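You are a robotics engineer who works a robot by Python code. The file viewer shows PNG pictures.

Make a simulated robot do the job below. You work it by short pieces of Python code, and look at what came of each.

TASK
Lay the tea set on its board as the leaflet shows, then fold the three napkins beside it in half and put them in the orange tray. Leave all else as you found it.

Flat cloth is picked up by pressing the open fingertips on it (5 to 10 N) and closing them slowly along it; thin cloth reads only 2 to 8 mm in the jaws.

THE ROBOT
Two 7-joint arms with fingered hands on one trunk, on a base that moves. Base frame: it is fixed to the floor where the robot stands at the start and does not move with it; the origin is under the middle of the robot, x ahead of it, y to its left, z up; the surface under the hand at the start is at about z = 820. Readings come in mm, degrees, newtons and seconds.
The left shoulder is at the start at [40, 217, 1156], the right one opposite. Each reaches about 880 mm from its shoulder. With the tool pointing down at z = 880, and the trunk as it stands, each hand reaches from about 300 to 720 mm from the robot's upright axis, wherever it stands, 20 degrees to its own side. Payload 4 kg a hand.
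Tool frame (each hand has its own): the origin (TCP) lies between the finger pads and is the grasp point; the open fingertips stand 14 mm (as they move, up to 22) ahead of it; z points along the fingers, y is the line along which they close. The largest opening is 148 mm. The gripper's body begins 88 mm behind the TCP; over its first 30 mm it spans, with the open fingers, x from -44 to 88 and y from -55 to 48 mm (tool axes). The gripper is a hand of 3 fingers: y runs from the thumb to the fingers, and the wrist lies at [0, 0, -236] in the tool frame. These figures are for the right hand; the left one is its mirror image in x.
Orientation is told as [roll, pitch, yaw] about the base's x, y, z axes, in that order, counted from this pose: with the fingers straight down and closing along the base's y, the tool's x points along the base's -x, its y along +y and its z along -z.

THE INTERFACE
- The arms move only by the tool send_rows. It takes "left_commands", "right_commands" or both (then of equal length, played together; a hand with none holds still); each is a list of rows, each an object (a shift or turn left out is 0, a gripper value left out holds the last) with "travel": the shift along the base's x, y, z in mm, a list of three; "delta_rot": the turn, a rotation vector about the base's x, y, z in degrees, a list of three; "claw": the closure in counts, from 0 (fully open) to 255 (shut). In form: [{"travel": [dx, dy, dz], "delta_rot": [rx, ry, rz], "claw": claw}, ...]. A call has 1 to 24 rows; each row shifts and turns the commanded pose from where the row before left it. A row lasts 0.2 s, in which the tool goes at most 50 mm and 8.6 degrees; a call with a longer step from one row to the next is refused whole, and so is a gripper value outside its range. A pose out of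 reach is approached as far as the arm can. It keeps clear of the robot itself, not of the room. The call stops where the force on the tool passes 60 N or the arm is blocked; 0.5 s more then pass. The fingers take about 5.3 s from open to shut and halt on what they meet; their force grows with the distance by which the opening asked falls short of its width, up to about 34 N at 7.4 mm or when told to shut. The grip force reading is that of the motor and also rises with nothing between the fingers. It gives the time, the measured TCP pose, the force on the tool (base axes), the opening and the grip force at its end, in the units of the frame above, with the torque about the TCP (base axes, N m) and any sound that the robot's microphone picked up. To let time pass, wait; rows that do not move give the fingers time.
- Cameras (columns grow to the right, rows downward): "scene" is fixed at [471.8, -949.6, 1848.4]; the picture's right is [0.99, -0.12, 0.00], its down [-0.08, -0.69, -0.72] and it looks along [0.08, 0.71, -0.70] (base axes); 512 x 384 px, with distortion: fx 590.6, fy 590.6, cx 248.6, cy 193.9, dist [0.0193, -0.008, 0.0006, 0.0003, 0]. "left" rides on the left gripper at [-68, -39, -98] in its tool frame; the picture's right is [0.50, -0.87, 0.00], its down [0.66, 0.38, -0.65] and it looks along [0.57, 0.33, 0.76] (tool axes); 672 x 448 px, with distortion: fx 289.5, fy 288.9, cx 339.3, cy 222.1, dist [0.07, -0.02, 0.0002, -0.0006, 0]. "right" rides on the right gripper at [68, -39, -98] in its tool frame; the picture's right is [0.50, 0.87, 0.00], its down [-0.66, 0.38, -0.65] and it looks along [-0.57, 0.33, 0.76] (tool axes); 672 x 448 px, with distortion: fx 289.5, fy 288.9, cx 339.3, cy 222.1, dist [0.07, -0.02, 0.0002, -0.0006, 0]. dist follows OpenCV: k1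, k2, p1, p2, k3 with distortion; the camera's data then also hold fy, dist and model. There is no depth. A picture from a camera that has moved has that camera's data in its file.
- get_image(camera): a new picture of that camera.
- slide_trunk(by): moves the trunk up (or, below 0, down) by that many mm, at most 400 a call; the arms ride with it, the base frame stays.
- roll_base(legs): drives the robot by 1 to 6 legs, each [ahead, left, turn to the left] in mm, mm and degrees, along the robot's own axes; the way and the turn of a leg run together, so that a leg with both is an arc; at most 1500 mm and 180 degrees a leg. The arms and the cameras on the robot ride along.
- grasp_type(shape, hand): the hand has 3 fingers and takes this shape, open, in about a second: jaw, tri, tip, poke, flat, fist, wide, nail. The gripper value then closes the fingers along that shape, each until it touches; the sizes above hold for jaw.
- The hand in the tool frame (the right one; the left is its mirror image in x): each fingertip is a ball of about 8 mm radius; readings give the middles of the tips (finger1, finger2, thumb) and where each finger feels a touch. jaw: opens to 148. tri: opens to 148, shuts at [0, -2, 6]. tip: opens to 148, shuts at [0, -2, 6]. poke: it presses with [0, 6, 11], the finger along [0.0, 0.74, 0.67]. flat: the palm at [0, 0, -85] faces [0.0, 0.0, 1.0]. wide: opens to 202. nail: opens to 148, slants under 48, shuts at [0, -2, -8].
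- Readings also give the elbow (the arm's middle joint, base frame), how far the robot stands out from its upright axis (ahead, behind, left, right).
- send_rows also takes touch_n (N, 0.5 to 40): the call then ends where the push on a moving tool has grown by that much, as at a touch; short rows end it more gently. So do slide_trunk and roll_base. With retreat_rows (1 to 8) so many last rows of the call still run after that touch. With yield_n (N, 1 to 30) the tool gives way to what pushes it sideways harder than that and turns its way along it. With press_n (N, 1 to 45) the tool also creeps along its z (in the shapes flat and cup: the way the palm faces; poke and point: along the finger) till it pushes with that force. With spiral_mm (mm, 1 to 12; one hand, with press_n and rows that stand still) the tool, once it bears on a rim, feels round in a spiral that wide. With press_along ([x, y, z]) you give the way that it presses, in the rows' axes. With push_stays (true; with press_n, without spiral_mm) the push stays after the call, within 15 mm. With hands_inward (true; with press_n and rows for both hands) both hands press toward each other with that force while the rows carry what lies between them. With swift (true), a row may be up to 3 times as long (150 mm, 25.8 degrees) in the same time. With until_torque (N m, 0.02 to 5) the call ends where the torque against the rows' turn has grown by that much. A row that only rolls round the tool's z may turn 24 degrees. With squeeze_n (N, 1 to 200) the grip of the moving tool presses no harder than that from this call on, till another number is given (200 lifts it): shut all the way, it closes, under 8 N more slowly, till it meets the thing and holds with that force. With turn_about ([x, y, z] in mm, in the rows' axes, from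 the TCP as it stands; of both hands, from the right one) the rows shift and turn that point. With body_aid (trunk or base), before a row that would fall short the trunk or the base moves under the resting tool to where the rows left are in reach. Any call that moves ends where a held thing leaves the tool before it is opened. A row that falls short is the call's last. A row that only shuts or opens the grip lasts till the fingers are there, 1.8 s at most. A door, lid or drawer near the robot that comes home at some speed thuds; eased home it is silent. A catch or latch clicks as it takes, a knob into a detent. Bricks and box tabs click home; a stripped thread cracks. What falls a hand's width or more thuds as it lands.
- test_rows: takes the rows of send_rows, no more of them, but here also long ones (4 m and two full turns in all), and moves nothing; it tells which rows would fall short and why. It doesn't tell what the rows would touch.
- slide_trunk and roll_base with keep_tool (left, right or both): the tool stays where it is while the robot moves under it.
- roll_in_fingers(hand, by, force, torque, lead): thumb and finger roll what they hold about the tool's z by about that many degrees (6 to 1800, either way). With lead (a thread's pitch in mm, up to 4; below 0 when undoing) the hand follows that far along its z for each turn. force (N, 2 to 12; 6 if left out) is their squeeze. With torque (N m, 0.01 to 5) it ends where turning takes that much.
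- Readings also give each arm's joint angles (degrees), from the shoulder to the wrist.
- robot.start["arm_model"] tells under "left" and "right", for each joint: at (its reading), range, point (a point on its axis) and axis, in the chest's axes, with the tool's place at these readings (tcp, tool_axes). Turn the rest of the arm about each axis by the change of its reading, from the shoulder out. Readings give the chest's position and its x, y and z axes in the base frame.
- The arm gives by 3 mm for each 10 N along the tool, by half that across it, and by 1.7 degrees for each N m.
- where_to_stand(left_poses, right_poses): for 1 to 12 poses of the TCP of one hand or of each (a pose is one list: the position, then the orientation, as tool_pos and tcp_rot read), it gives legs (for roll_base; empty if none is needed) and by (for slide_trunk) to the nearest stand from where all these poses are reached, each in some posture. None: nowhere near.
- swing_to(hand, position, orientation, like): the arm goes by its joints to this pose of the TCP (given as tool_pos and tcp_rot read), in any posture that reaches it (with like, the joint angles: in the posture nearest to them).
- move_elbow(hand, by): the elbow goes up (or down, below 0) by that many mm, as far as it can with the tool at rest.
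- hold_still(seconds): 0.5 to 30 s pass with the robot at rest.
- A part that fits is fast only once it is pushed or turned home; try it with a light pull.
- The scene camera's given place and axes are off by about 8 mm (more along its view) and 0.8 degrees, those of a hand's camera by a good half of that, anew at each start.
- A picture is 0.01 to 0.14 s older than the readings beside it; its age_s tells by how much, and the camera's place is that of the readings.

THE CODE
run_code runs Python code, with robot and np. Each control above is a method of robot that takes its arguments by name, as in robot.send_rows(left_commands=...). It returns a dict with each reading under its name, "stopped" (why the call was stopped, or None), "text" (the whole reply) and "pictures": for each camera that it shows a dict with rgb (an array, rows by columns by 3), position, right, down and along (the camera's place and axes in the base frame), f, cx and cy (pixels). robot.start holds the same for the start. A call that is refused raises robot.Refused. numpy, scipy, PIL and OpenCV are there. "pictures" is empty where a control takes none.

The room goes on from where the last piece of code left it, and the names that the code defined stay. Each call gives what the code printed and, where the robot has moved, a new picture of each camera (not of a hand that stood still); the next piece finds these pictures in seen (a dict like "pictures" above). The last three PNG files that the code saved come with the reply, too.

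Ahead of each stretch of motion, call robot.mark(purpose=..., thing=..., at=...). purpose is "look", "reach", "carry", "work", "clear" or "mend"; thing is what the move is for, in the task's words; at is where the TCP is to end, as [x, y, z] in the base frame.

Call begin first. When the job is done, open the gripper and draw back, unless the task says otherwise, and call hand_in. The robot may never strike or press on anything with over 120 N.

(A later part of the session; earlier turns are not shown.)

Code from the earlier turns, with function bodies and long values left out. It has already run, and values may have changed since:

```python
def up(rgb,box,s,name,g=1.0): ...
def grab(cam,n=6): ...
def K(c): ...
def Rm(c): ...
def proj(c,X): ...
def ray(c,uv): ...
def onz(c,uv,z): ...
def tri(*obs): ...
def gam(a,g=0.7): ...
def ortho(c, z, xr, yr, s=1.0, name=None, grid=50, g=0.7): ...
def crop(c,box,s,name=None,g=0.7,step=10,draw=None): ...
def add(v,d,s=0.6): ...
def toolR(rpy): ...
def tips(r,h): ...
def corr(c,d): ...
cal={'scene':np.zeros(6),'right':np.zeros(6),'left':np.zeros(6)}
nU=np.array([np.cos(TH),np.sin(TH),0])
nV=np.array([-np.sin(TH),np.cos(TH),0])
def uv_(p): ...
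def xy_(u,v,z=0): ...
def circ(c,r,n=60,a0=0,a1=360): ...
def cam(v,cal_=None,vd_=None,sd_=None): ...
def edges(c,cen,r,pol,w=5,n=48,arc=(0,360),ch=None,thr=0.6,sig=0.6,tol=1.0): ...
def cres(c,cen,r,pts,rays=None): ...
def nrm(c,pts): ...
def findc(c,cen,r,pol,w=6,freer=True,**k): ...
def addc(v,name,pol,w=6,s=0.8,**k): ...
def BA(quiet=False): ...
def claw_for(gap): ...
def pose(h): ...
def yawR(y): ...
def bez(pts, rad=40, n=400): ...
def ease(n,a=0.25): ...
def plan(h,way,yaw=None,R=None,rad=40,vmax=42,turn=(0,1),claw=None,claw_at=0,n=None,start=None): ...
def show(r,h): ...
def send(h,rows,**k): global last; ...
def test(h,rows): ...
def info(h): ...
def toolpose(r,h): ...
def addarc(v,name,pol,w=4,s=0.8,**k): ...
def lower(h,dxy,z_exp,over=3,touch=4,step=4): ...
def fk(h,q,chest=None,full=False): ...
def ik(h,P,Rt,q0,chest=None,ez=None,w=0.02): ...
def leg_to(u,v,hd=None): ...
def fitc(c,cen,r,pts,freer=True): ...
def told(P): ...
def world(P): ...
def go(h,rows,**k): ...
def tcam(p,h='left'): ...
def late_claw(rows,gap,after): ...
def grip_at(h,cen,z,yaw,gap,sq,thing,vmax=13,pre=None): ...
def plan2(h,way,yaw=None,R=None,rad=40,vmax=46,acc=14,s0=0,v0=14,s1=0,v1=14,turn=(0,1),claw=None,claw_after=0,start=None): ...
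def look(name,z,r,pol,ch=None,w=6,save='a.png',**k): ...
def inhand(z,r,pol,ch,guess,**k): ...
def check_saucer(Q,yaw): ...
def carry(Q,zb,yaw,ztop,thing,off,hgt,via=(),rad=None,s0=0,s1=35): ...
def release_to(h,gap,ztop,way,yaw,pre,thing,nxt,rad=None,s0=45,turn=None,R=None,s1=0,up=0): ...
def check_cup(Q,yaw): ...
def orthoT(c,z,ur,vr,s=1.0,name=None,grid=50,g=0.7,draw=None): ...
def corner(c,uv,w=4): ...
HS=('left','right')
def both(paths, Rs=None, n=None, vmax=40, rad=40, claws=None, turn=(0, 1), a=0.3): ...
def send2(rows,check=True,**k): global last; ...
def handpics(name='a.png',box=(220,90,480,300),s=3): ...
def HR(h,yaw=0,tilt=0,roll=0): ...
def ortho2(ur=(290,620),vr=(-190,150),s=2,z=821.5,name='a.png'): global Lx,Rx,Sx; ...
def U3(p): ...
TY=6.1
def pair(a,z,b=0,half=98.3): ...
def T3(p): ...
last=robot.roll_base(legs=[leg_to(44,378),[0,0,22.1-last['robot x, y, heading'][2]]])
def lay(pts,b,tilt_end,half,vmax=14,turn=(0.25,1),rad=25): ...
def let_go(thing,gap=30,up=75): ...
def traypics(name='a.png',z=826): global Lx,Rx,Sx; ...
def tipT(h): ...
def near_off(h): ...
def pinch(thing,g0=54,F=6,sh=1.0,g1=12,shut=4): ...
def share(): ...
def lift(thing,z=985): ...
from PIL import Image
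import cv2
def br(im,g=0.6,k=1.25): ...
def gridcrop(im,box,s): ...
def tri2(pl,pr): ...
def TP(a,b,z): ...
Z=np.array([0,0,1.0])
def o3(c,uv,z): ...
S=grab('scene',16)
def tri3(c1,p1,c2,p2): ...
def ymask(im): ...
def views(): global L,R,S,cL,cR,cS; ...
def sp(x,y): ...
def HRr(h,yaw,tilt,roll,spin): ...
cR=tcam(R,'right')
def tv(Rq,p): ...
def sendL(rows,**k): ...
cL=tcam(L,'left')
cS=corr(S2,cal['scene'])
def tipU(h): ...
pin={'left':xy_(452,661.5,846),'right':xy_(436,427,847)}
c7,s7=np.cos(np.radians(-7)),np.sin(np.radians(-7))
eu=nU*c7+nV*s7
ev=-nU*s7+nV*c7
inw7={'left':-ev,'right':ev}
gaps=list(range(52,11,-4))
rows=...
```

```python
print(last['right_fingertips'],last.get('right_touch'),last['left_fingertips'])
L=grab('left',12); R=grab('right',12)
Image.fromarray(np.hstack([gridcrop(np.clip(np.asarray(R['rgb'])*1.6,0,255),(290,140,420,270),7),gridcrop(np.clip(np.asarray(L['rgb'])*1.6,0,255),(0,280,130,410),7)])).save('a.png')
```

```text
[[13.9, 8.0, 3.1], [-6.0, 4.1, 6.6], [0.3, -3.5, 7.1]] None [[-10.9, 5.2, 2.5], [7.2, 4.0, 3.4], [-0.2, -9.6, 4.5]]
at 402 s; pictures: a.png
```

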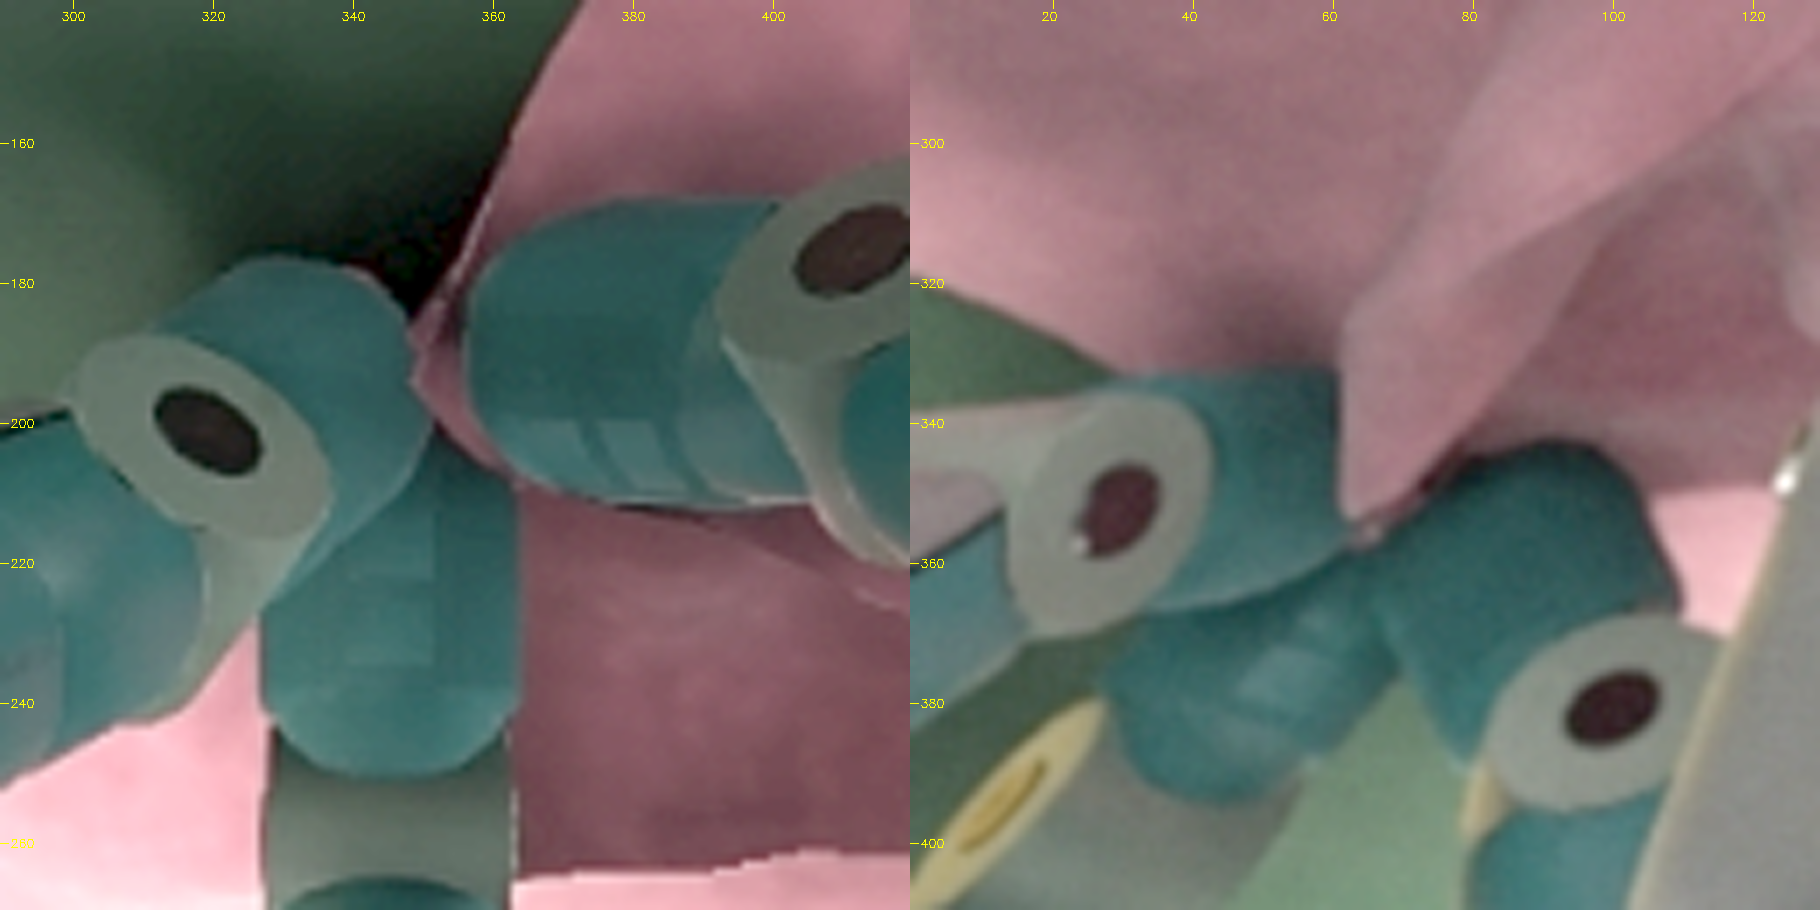

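```python
robot.mark(purpose='work',thing='pink napkin',at=(pose('right')[0]+Z*40).round(1).tolist())
send2({h:[dict(travel=(Z*d).tolist(),claw=255) for d in (1,3,6,9,10,8,3)] for h in HS},check=False,squeeze_n=9)
print(last['right_fingertips'])
views()
Image.fromarray(cv2.resize(br(S['rgb'],0.8)[20:120,80:200],None,fx=9,fy=9,interpolation=cv2.INTER_LANCZOS4)).save('c.png')
```

```text
t 404.0 stop None rows 7
   left [472.5 646.6] 870.9 [-4.4, 1.4, -169.9] F [-0.2, 0.0, 0.2] gap 9.9 grip 8.9 touch None q [103, 43, -117, 116, -119, 86, 125]
   right [458.5 437.8] 874.8 [-4.0, -1.9, 10.1] F [0.3, 0.1, -0.6] gap 0.0 grip 8.9 touch None q [94, 7, -103, 103, -120, 98, 168]
[[11.2, 8.5, 2.5], [-5.2, 6.2, 7.7], [-0.4, -3.1, 6.4]]
at 404 s; pictures: scene, right, left, b.png, c.png
```

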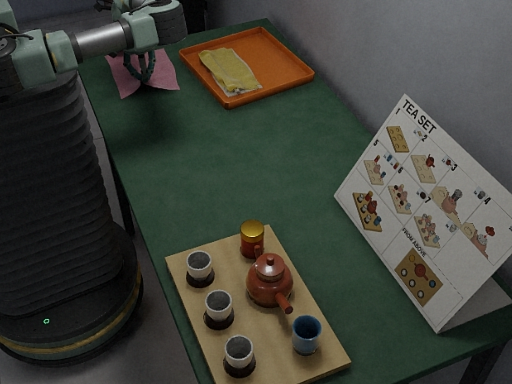

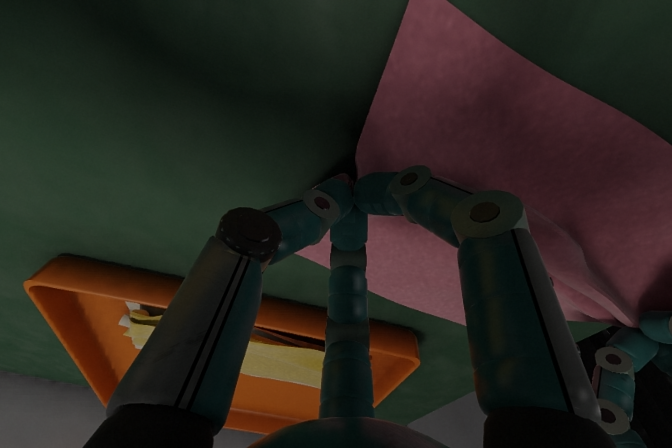

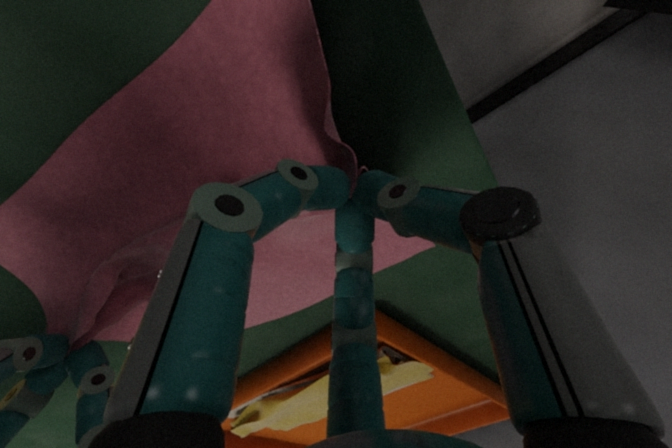

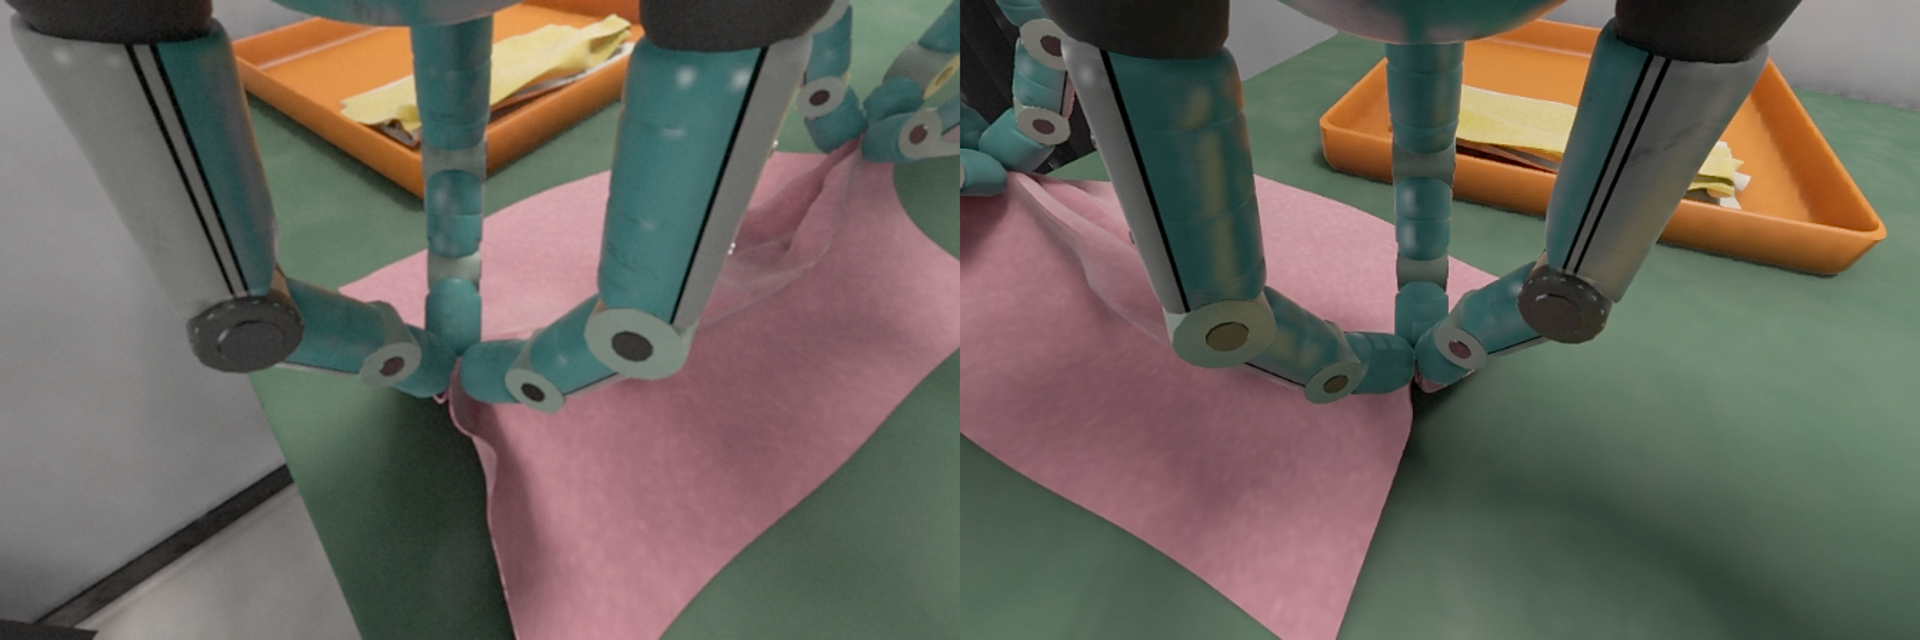

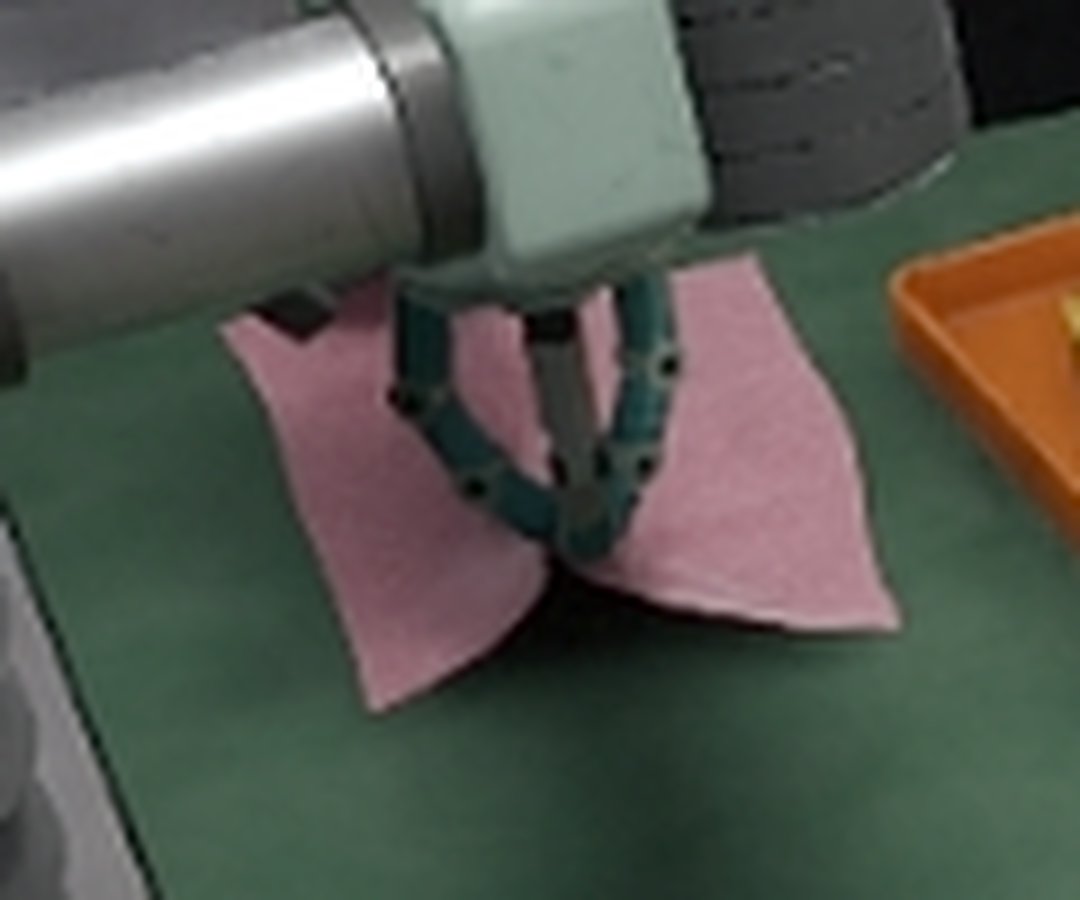

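```python
P={h:pose(h)[0] for h in HS}
half=np.linalg.norm((P['left']-P['right'])[:2])/2+0.5; print(half)
b0=0
tg=pair(-240,968,b0,half)
robot.mark(purpose='carry',thing='pink napkin',at=pair(60,853,b0,half)['right'].round(1).tolist())
rows=both({h:[np.r_[P[h][:2],975],tg[h]] for h in HS},{h:HR(h,TY,0,4) for h in HS},vmax=20,rad=35,claws=255,turn=(0.35,1))
send2(rows)
views()
Image.fromarray(cv2.resize(br(S['rgb'],0.8)[10:130,90:230],None,fx=8,fy=8,interpolation=cv2.INTER_LANCZOS4)).save('c.png')
```

```text
105.12803161677081
t 408.3 stop None rows 16
   left [519.7 518.9] 967.7 [-3.9, 0.1, -156.9] F [-0.4, 0.2, 0.7] gap 9.9 grip 9.0 touch None q [108, 23, -108, 100, -106, 97, 134]
   right [542.7 309.4] 967.6 [-3.8, -0.3, 22.8] F [0.3, 0.7, -0.1] gap 0.0 grip 9.0 touch None q [106, 26, -104, 101, -110, 102, 130]
at 408 s; pictures: scene, right, left, b.png, c.png
```

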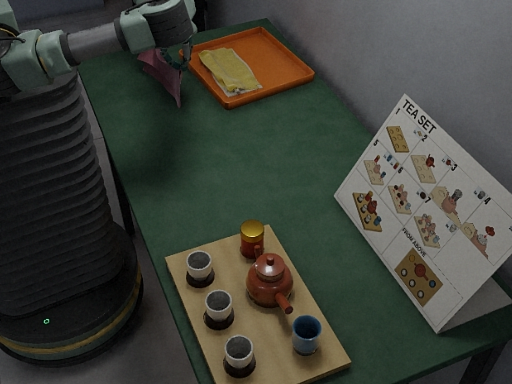

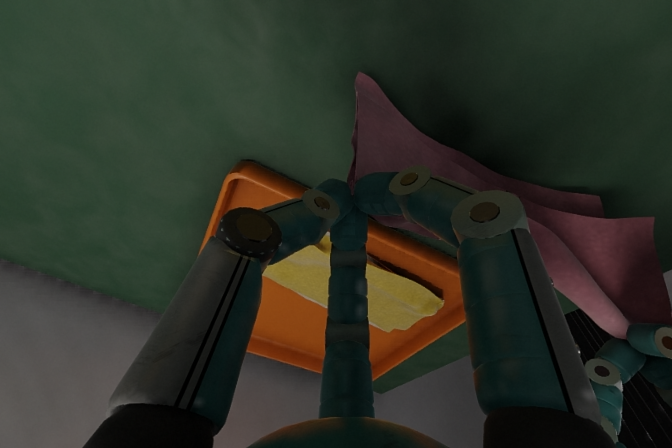

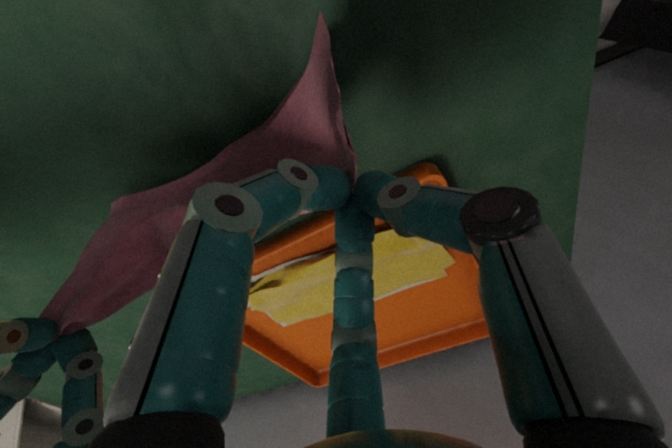

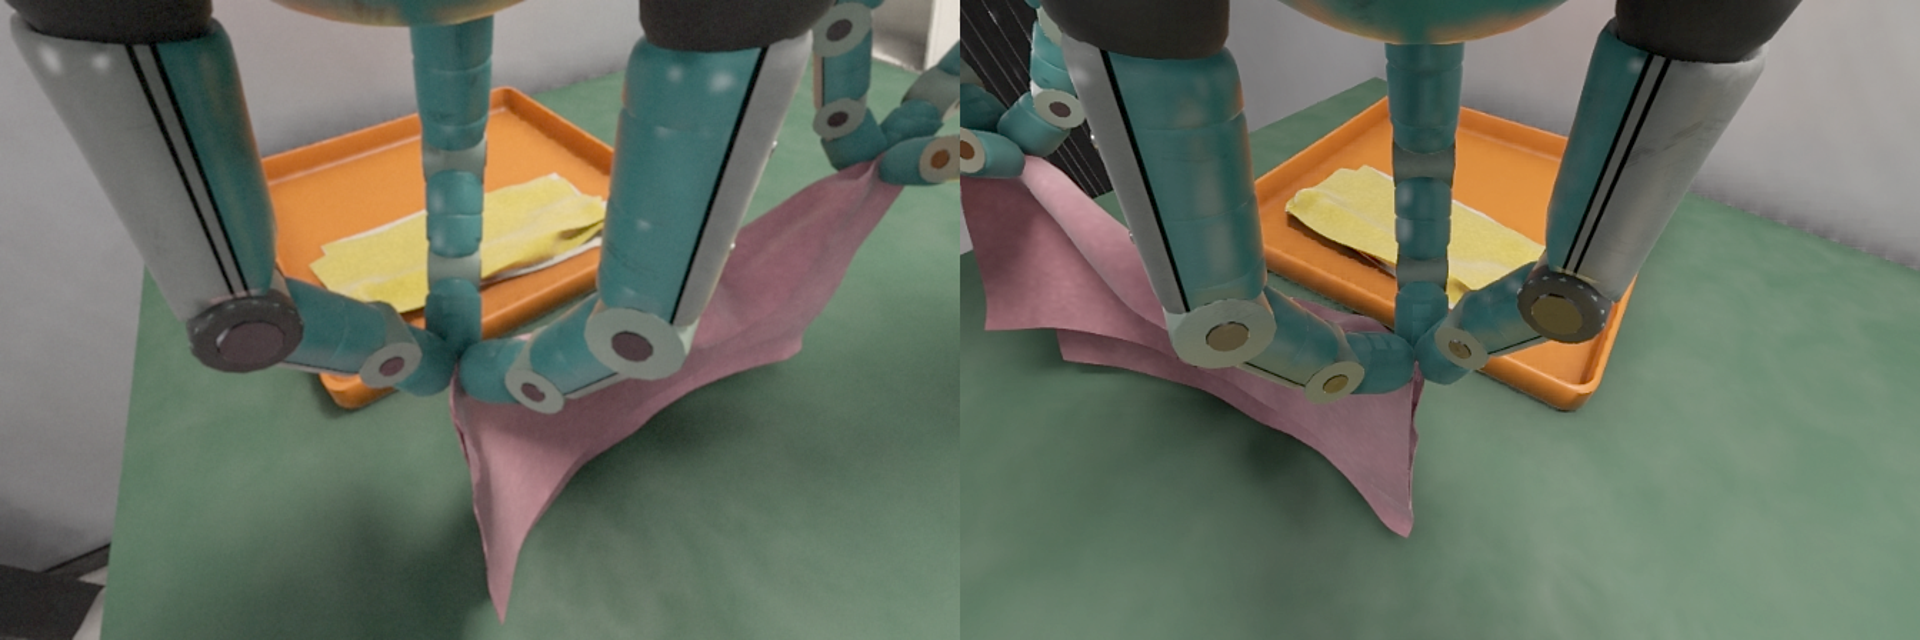

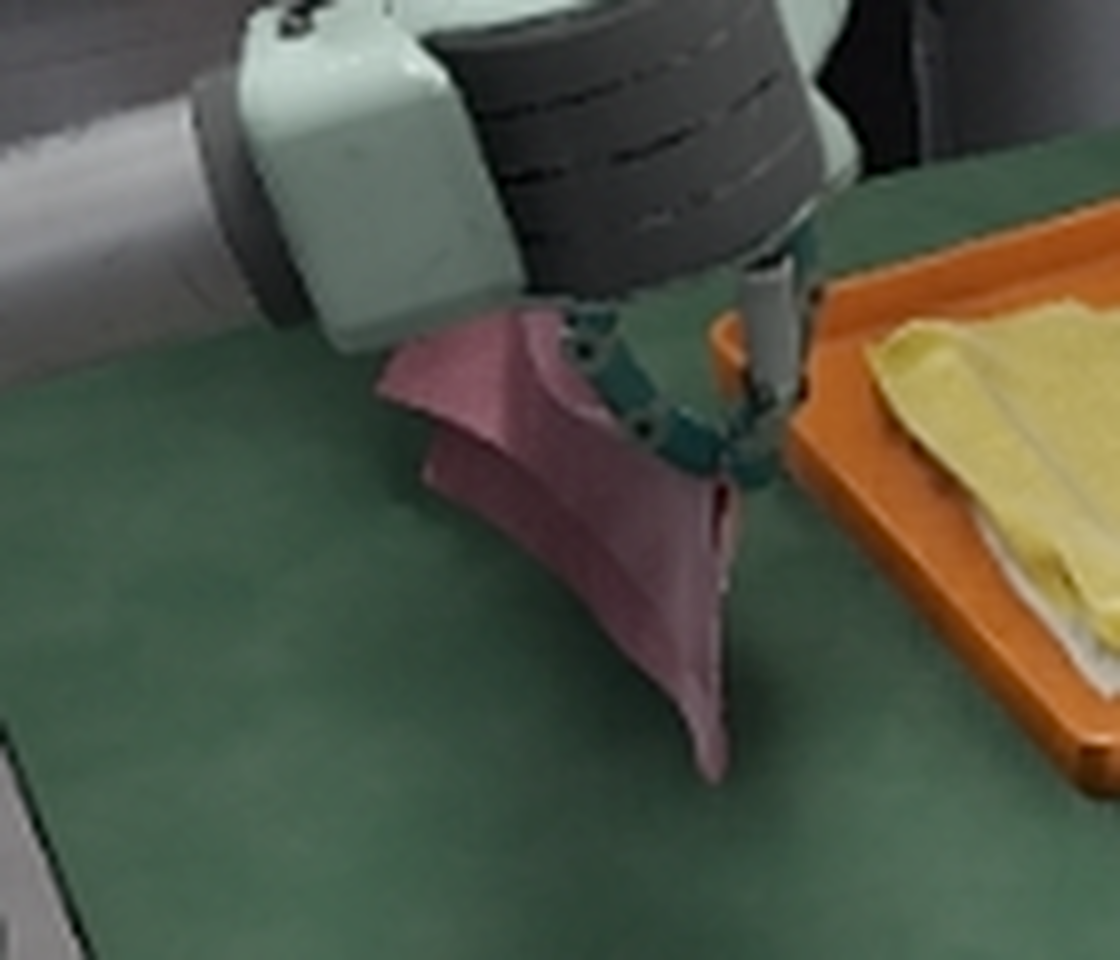

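```python
def sp2(x,y): return (90+x/8-0.5,10+y/8-0.5)
PL=T3(pose('left')[0]); PR=T3(pose('right')[0]); print(PL.round(),PR.round())
for nm,t,Pp in (('near L',tri3(cL,(321,12),cR,(654,216)),PL),('near L s',tri3(cR,(654,216),cS,sp2(376,391)),PL),('far L',tri3(cR,(601,195),cS,sp2(425,480)),PL),('R',tri3(cR,(359,71),cL,(113,202)),PR),('R s',tri3(cR,(359,71),cS,sp2(712,783)),PR)):
    print(nm,t,'dist',np.linalg.norm(t[0]-Pp).round())
Image.fromarray(np.hstack([gridcrop(np.clip(np.asarray(R['rgb'])*1.5,0,255),(320,50,470,210),6),gridcrop(np.clip(np.asarray(R['rgb'])*1.5,0,255),(520,170,670,330),6)])).save('a.png')
```

```text
[-240.  105.  968.] [-240. -106.  968.]
near L (array([-298.4,  124.7,  878.5]), 0.8) dist 108.0
near L s (array([-299. ,  116.9,  883.5]), 1.1) dist 103.0
far L (array([-287.1,  114.8,  842.6]), 3.5) dist 134.0
R (array([-267.8, -114.4,  836.7]), 1.0) dist 134.0
R s (array([-268.2, -114.7,  839.6]), 0.7) dist 131.0
at 408 s; pictures: a.png
```

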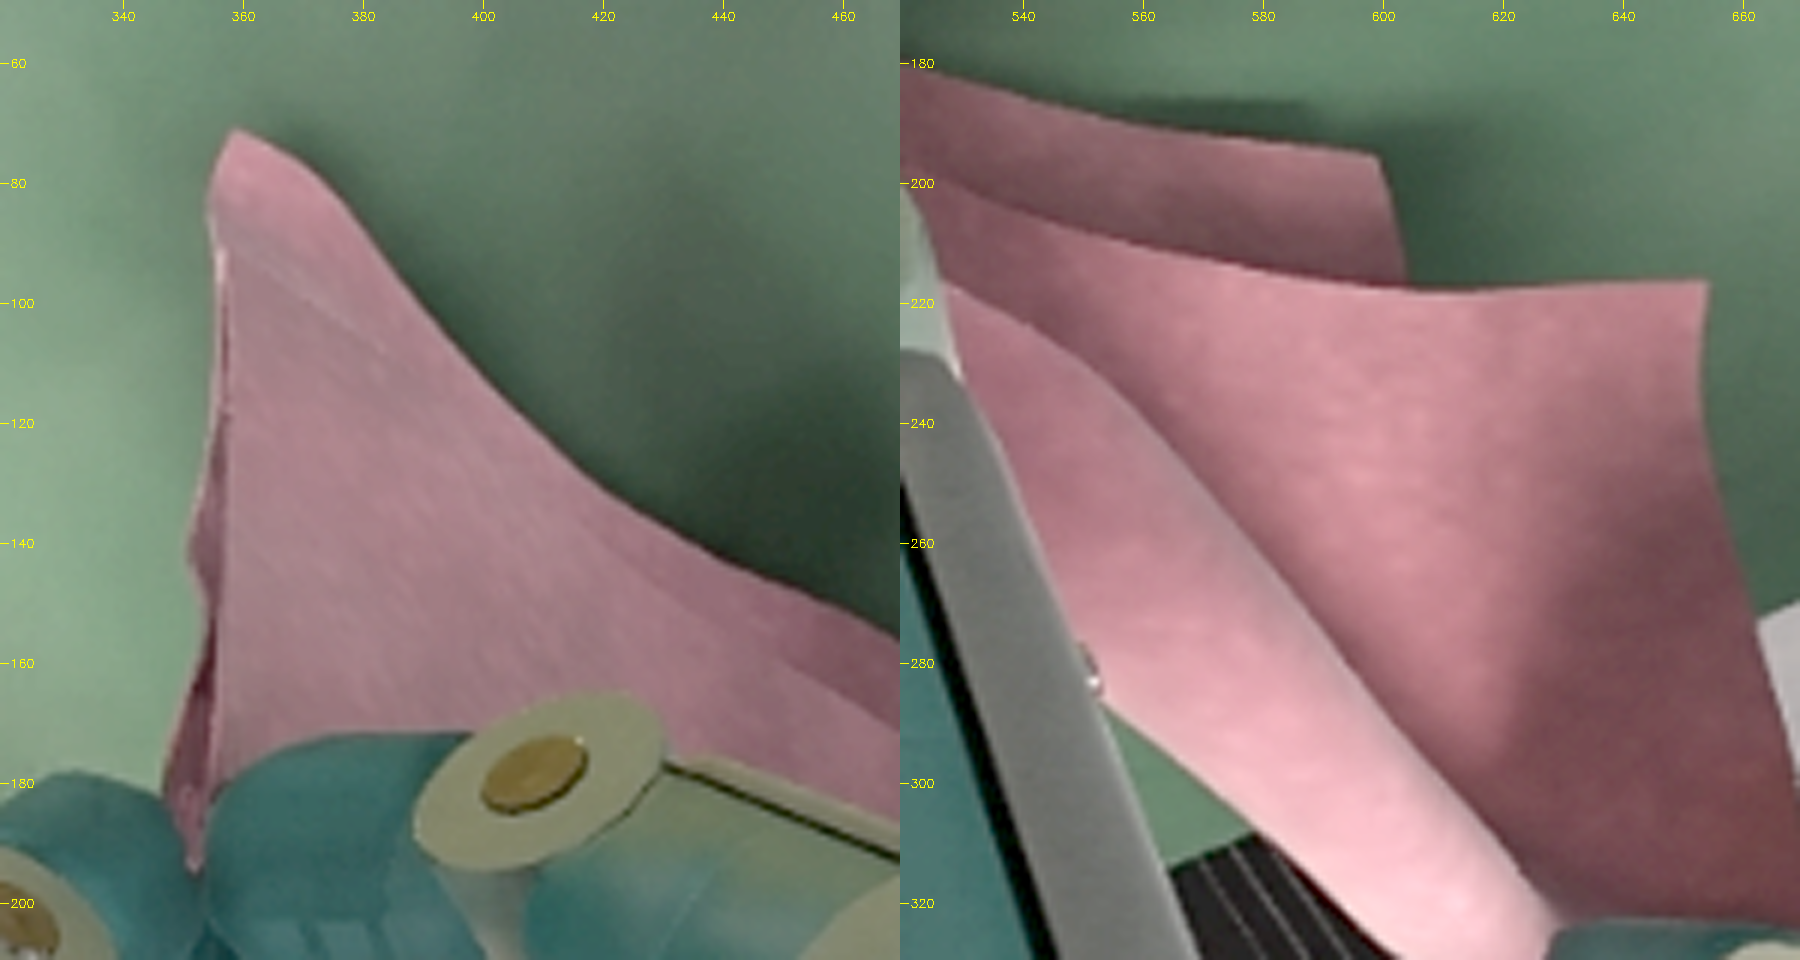

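```python
half=110; b0=0
robot.mark(purpose='carry',thing='pink napkin',at=pair(62,853,b0,half)['right'].round(1).tolist())
pts=[(-180,930),(-40,932),(25,905)]
rows=both({h:[pair(a,z,b0,half)[h] for a,z in pts] for h in HS},{h:HR(h,TY,24,4) for h in HS},vmax=18,rad=40,claws=255,turn=(0.35,1))
send2(rows)
print([ (h,T3(pose(h)[0]).round(1)) for h in HS])
views()
```

```text
t 413.9 stop None rows 20
   left [783.5 551.9] 905.0 [-3.9, 23.7, -156.9] F [-0.5, 0.0, -0.9] gap 9.9 grip 9.0 touch None q [93, 5, -109, 40, -114, 75, 110]
   right [806.1 333.2] 905.2 [-4.4, -23.8, 23.2] F [0.3, -0.3, 0.2] gap 0.0 grip 9.4 touch None q [91, 5, -104, 40, -118, 76, 107]
[('left', array([ 25.3, 109.8, 905. ])), ('right', array([  24.6, -110. ,  905.2]))]
at 414 s; pictures: scene, right, left, b.png, c.png
```

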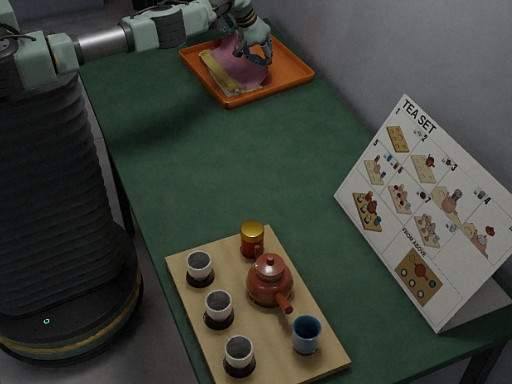

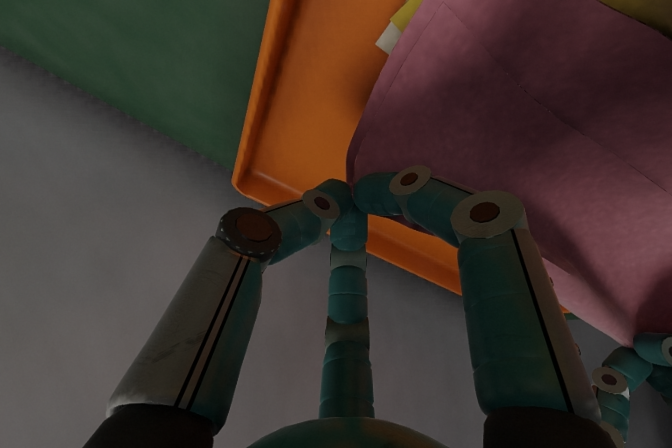

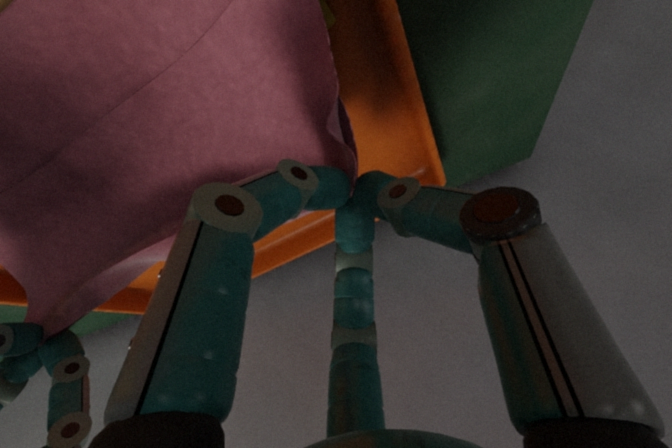

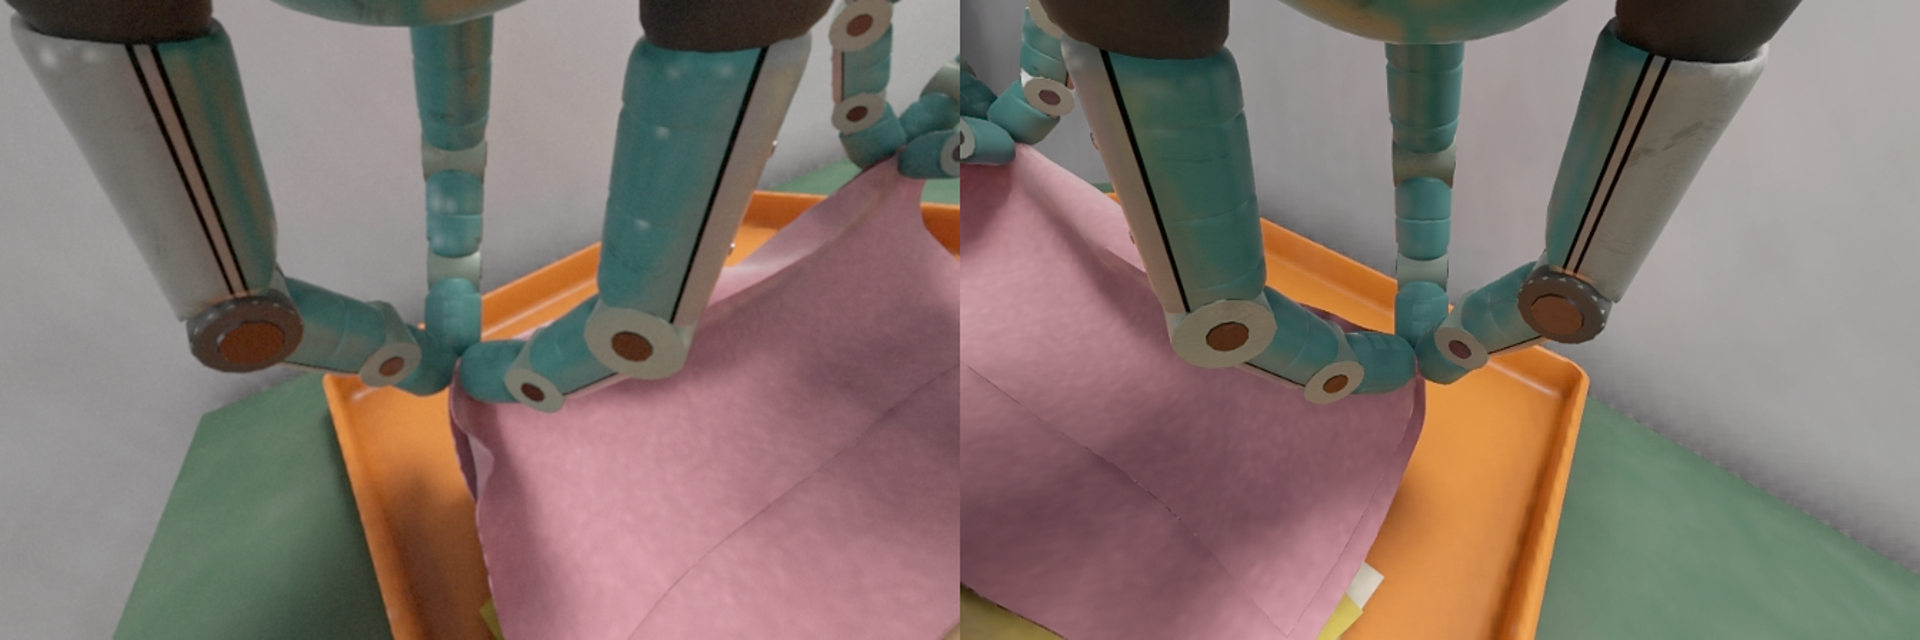

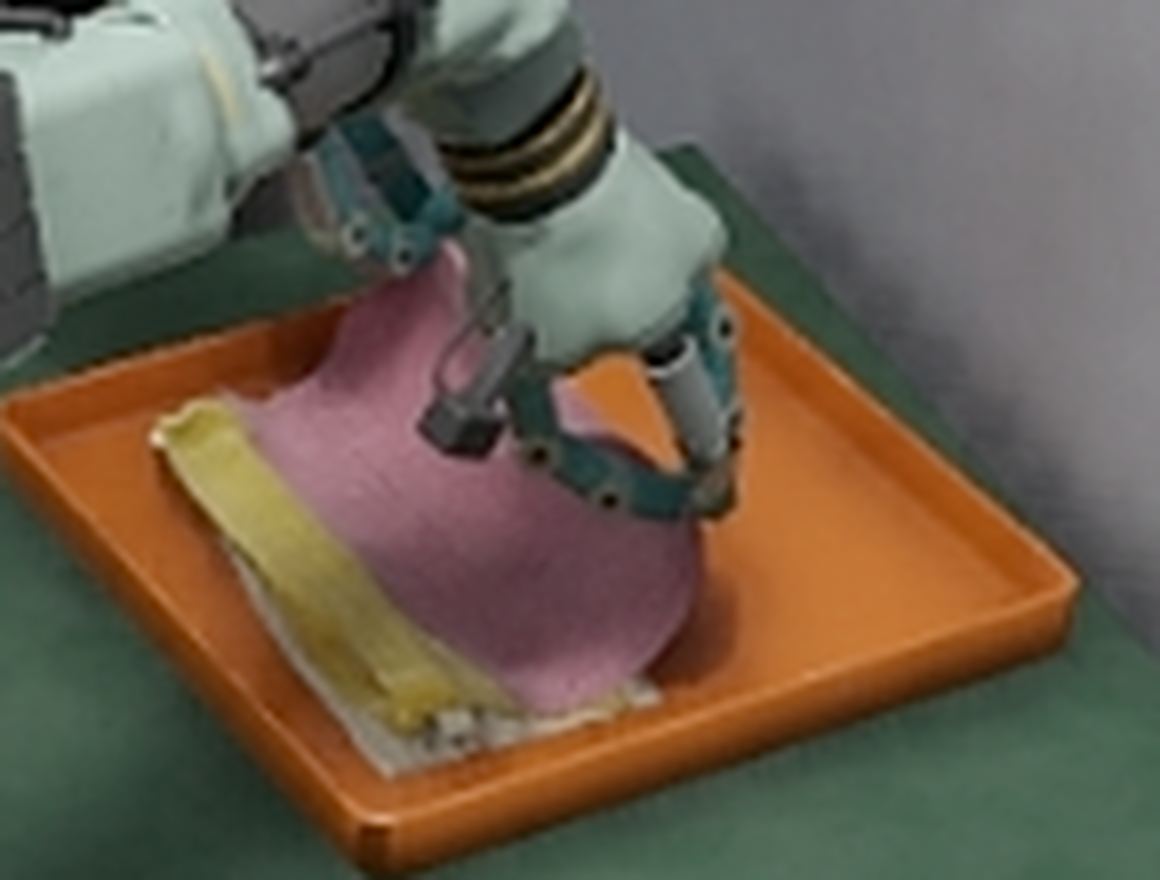

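```python
S=grab('scene',40); cS=corr(S,cal['scene'])
Image.fromarray(cv2.resize(br(S['rgb'],0.8)[35:105,190:290],None,fx=13,fy=13,interpolation=cv2.INTER_LANCZOS4)).save('c.png')
for z in (836,842):
    print(z,'top edge R cam',[o3(cR,p,z) for p in [(443,2),(500,62),(560,116),(660,186)]])
    print(z,'top edge L cam',[o3(cL,p,z) for p in [(232,0),(190,50),(100,120),(10,186)]])
    print(z,'bottom edge',[o3(cR,p,z) for p in [(600,2),(670,38)]],[o3(cS,sp(*p),z) for p in [(540,715),(440,630),(330,520),(225,398)]])
traypics(z=836)
```

```text
836 top edge R cam [array([ -31.9, -114. ,  836. ]), array([-28.3, -79.2, 836. ]), array([-25.9, -37.7, 836. ]), array([-27.3,  35.9, 836. ])]
836 top edge L cam [array([-30.7, 104.5, 836. ]), array([-26.7,  78.1, 836. ]), array([-26. ,  21.4, 836. ]), array([-25.8, -47.9, 836. ])]
836 bottom edge [array([-58.6, -70.6, 836. ]), array([-63.8, -41.8, 836. ])] [array([ -52.3, -125.6,  836. ]), array([-58.5, -58.4, 836. ]), array([-60.4,  29.5, 836. ]), array([-56.6, 129.9, 836. ])]
842 top edge R cam [array([ -34. , -115.3,  842. ]), array([-30.6, -82. , 842. ]), array([-28.3, -42.4, 842. ]), array([-29.6,  28. , 842. ])]
842 top edge L cam [array([-32.8, 105.9, 842. ]), array([-29. ,  80.7, 842. ]), array([-28.3,  26.5, 842. ]), array([-28.2, -39.6, 842. ])]
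842 bottom edge [array([-59.6, -73.9, 842. ]), array([-64.6, -46.3, 842. ])] [array([ -56.5, -133.2,  842. ]), array([-62.6, -66.4, 842. ]), array([-64.5,  20.9, 842. ]), array([-60.8, 120.8, 842. ])]
at 414 s; pictures: c.png, a.png
```

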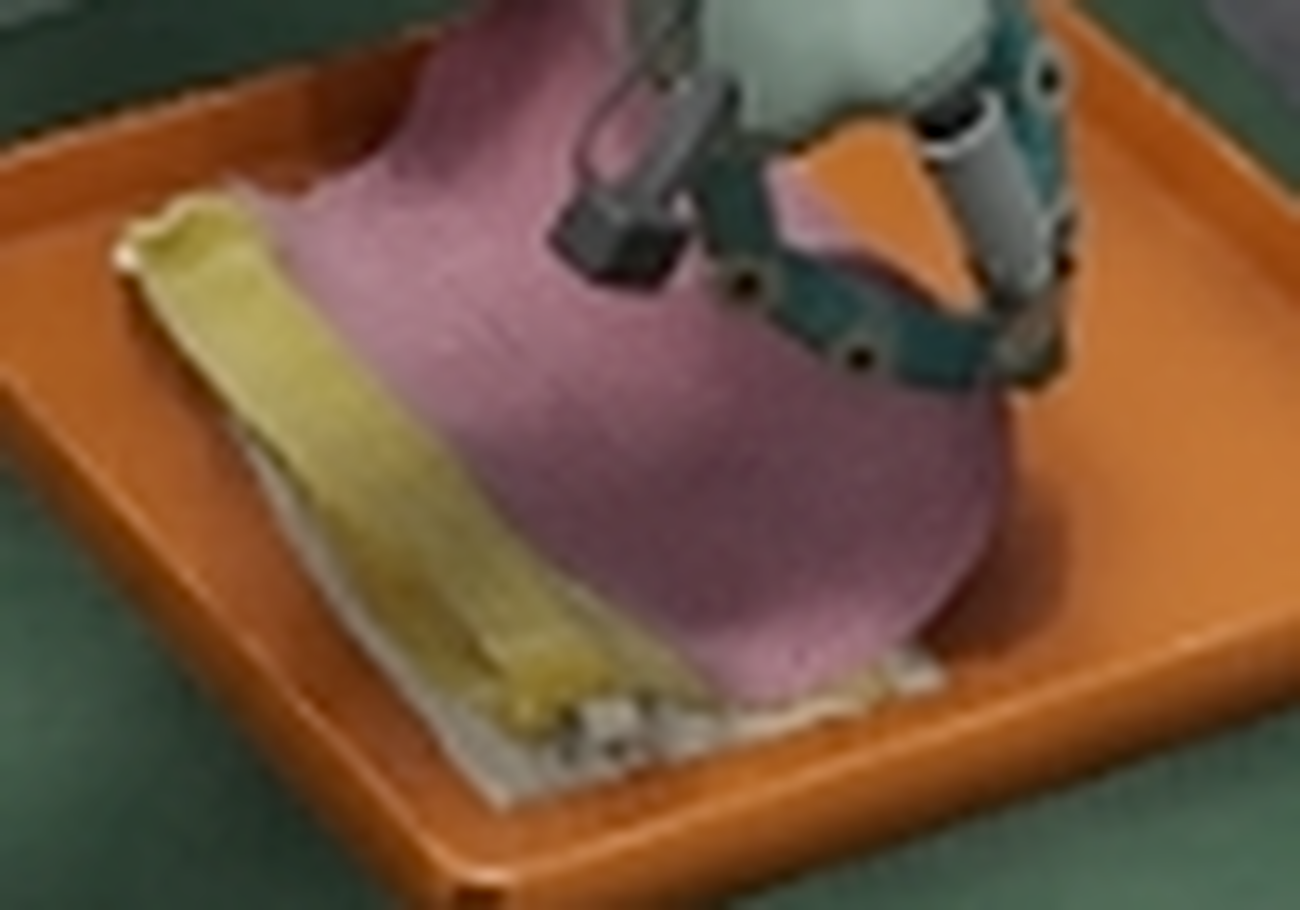

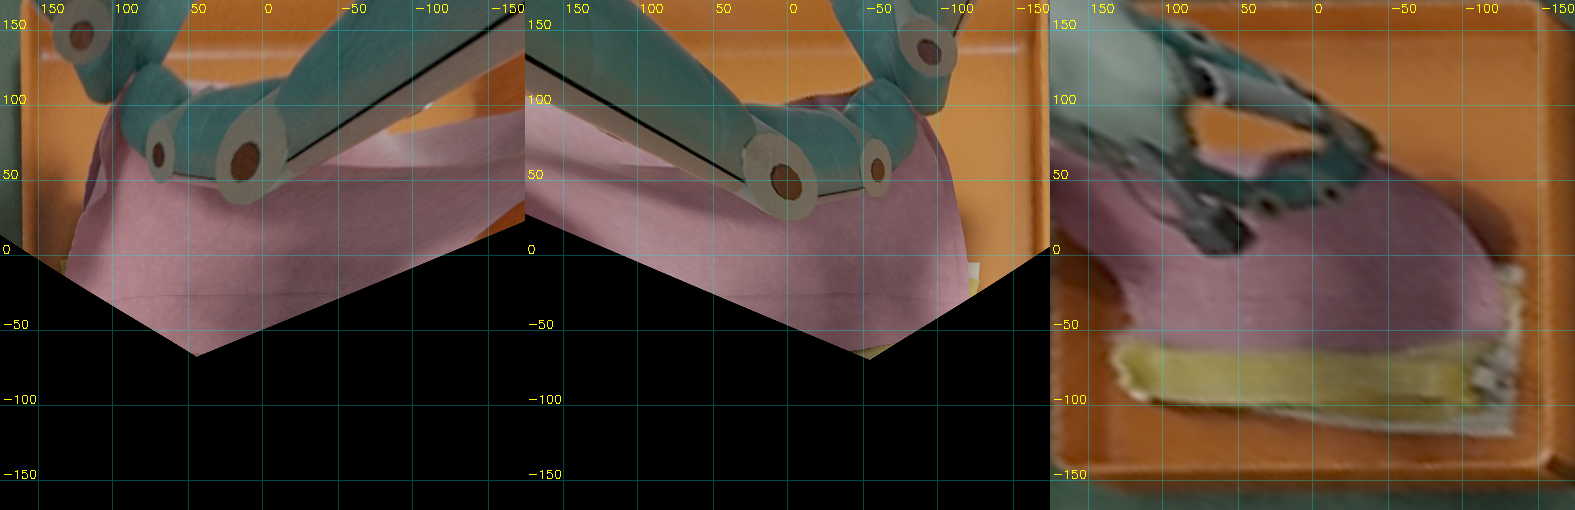

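```python
robot.mark(purpose='work',thing='pink napkin',at=pair(-18,938,b0,half)['right'].round(1).tolist())
pts=[(8,928),(-18,938)]
rows=both({h:[pair(a,z,b0,half)[h] for a,z in pts] for h in HS},{h:HR(h,TY,10,4) for h in HS},vmax=10,rad=20,claws=255)
send2(rows)
views()
S=grab('scene',30); cS=corr(S,cal['scene'])
Image.fromarray(cv2.resize(br(S['rgb'],0.8)[25:105,185:285],None,fx=12,fy=12,interpolation=cv2.INTER_LANCZOS4)).save('c.png')
traypics(z=838)
```

```text
t 417.0 stop None rows 8
   left [740.1 547.7] 937.9 [-3.9, 10.2, -156.9] F [0.3, -0.1, 0.2] gap 9.9 grip 8.7 touch None q [97, 2, -110, 34, -107, 93, 94]
   right [763.9 328.5] 938.8 [-4.0, -10.0, 23.2] F [-0.3, 0.7, -0.4] gap 0.0 grip 9.2 touch None q [95, 2, -106, 31, -111, 95, 90]
at 417 s; pictures: scene, right, left, b.png, c.png, a.png
```

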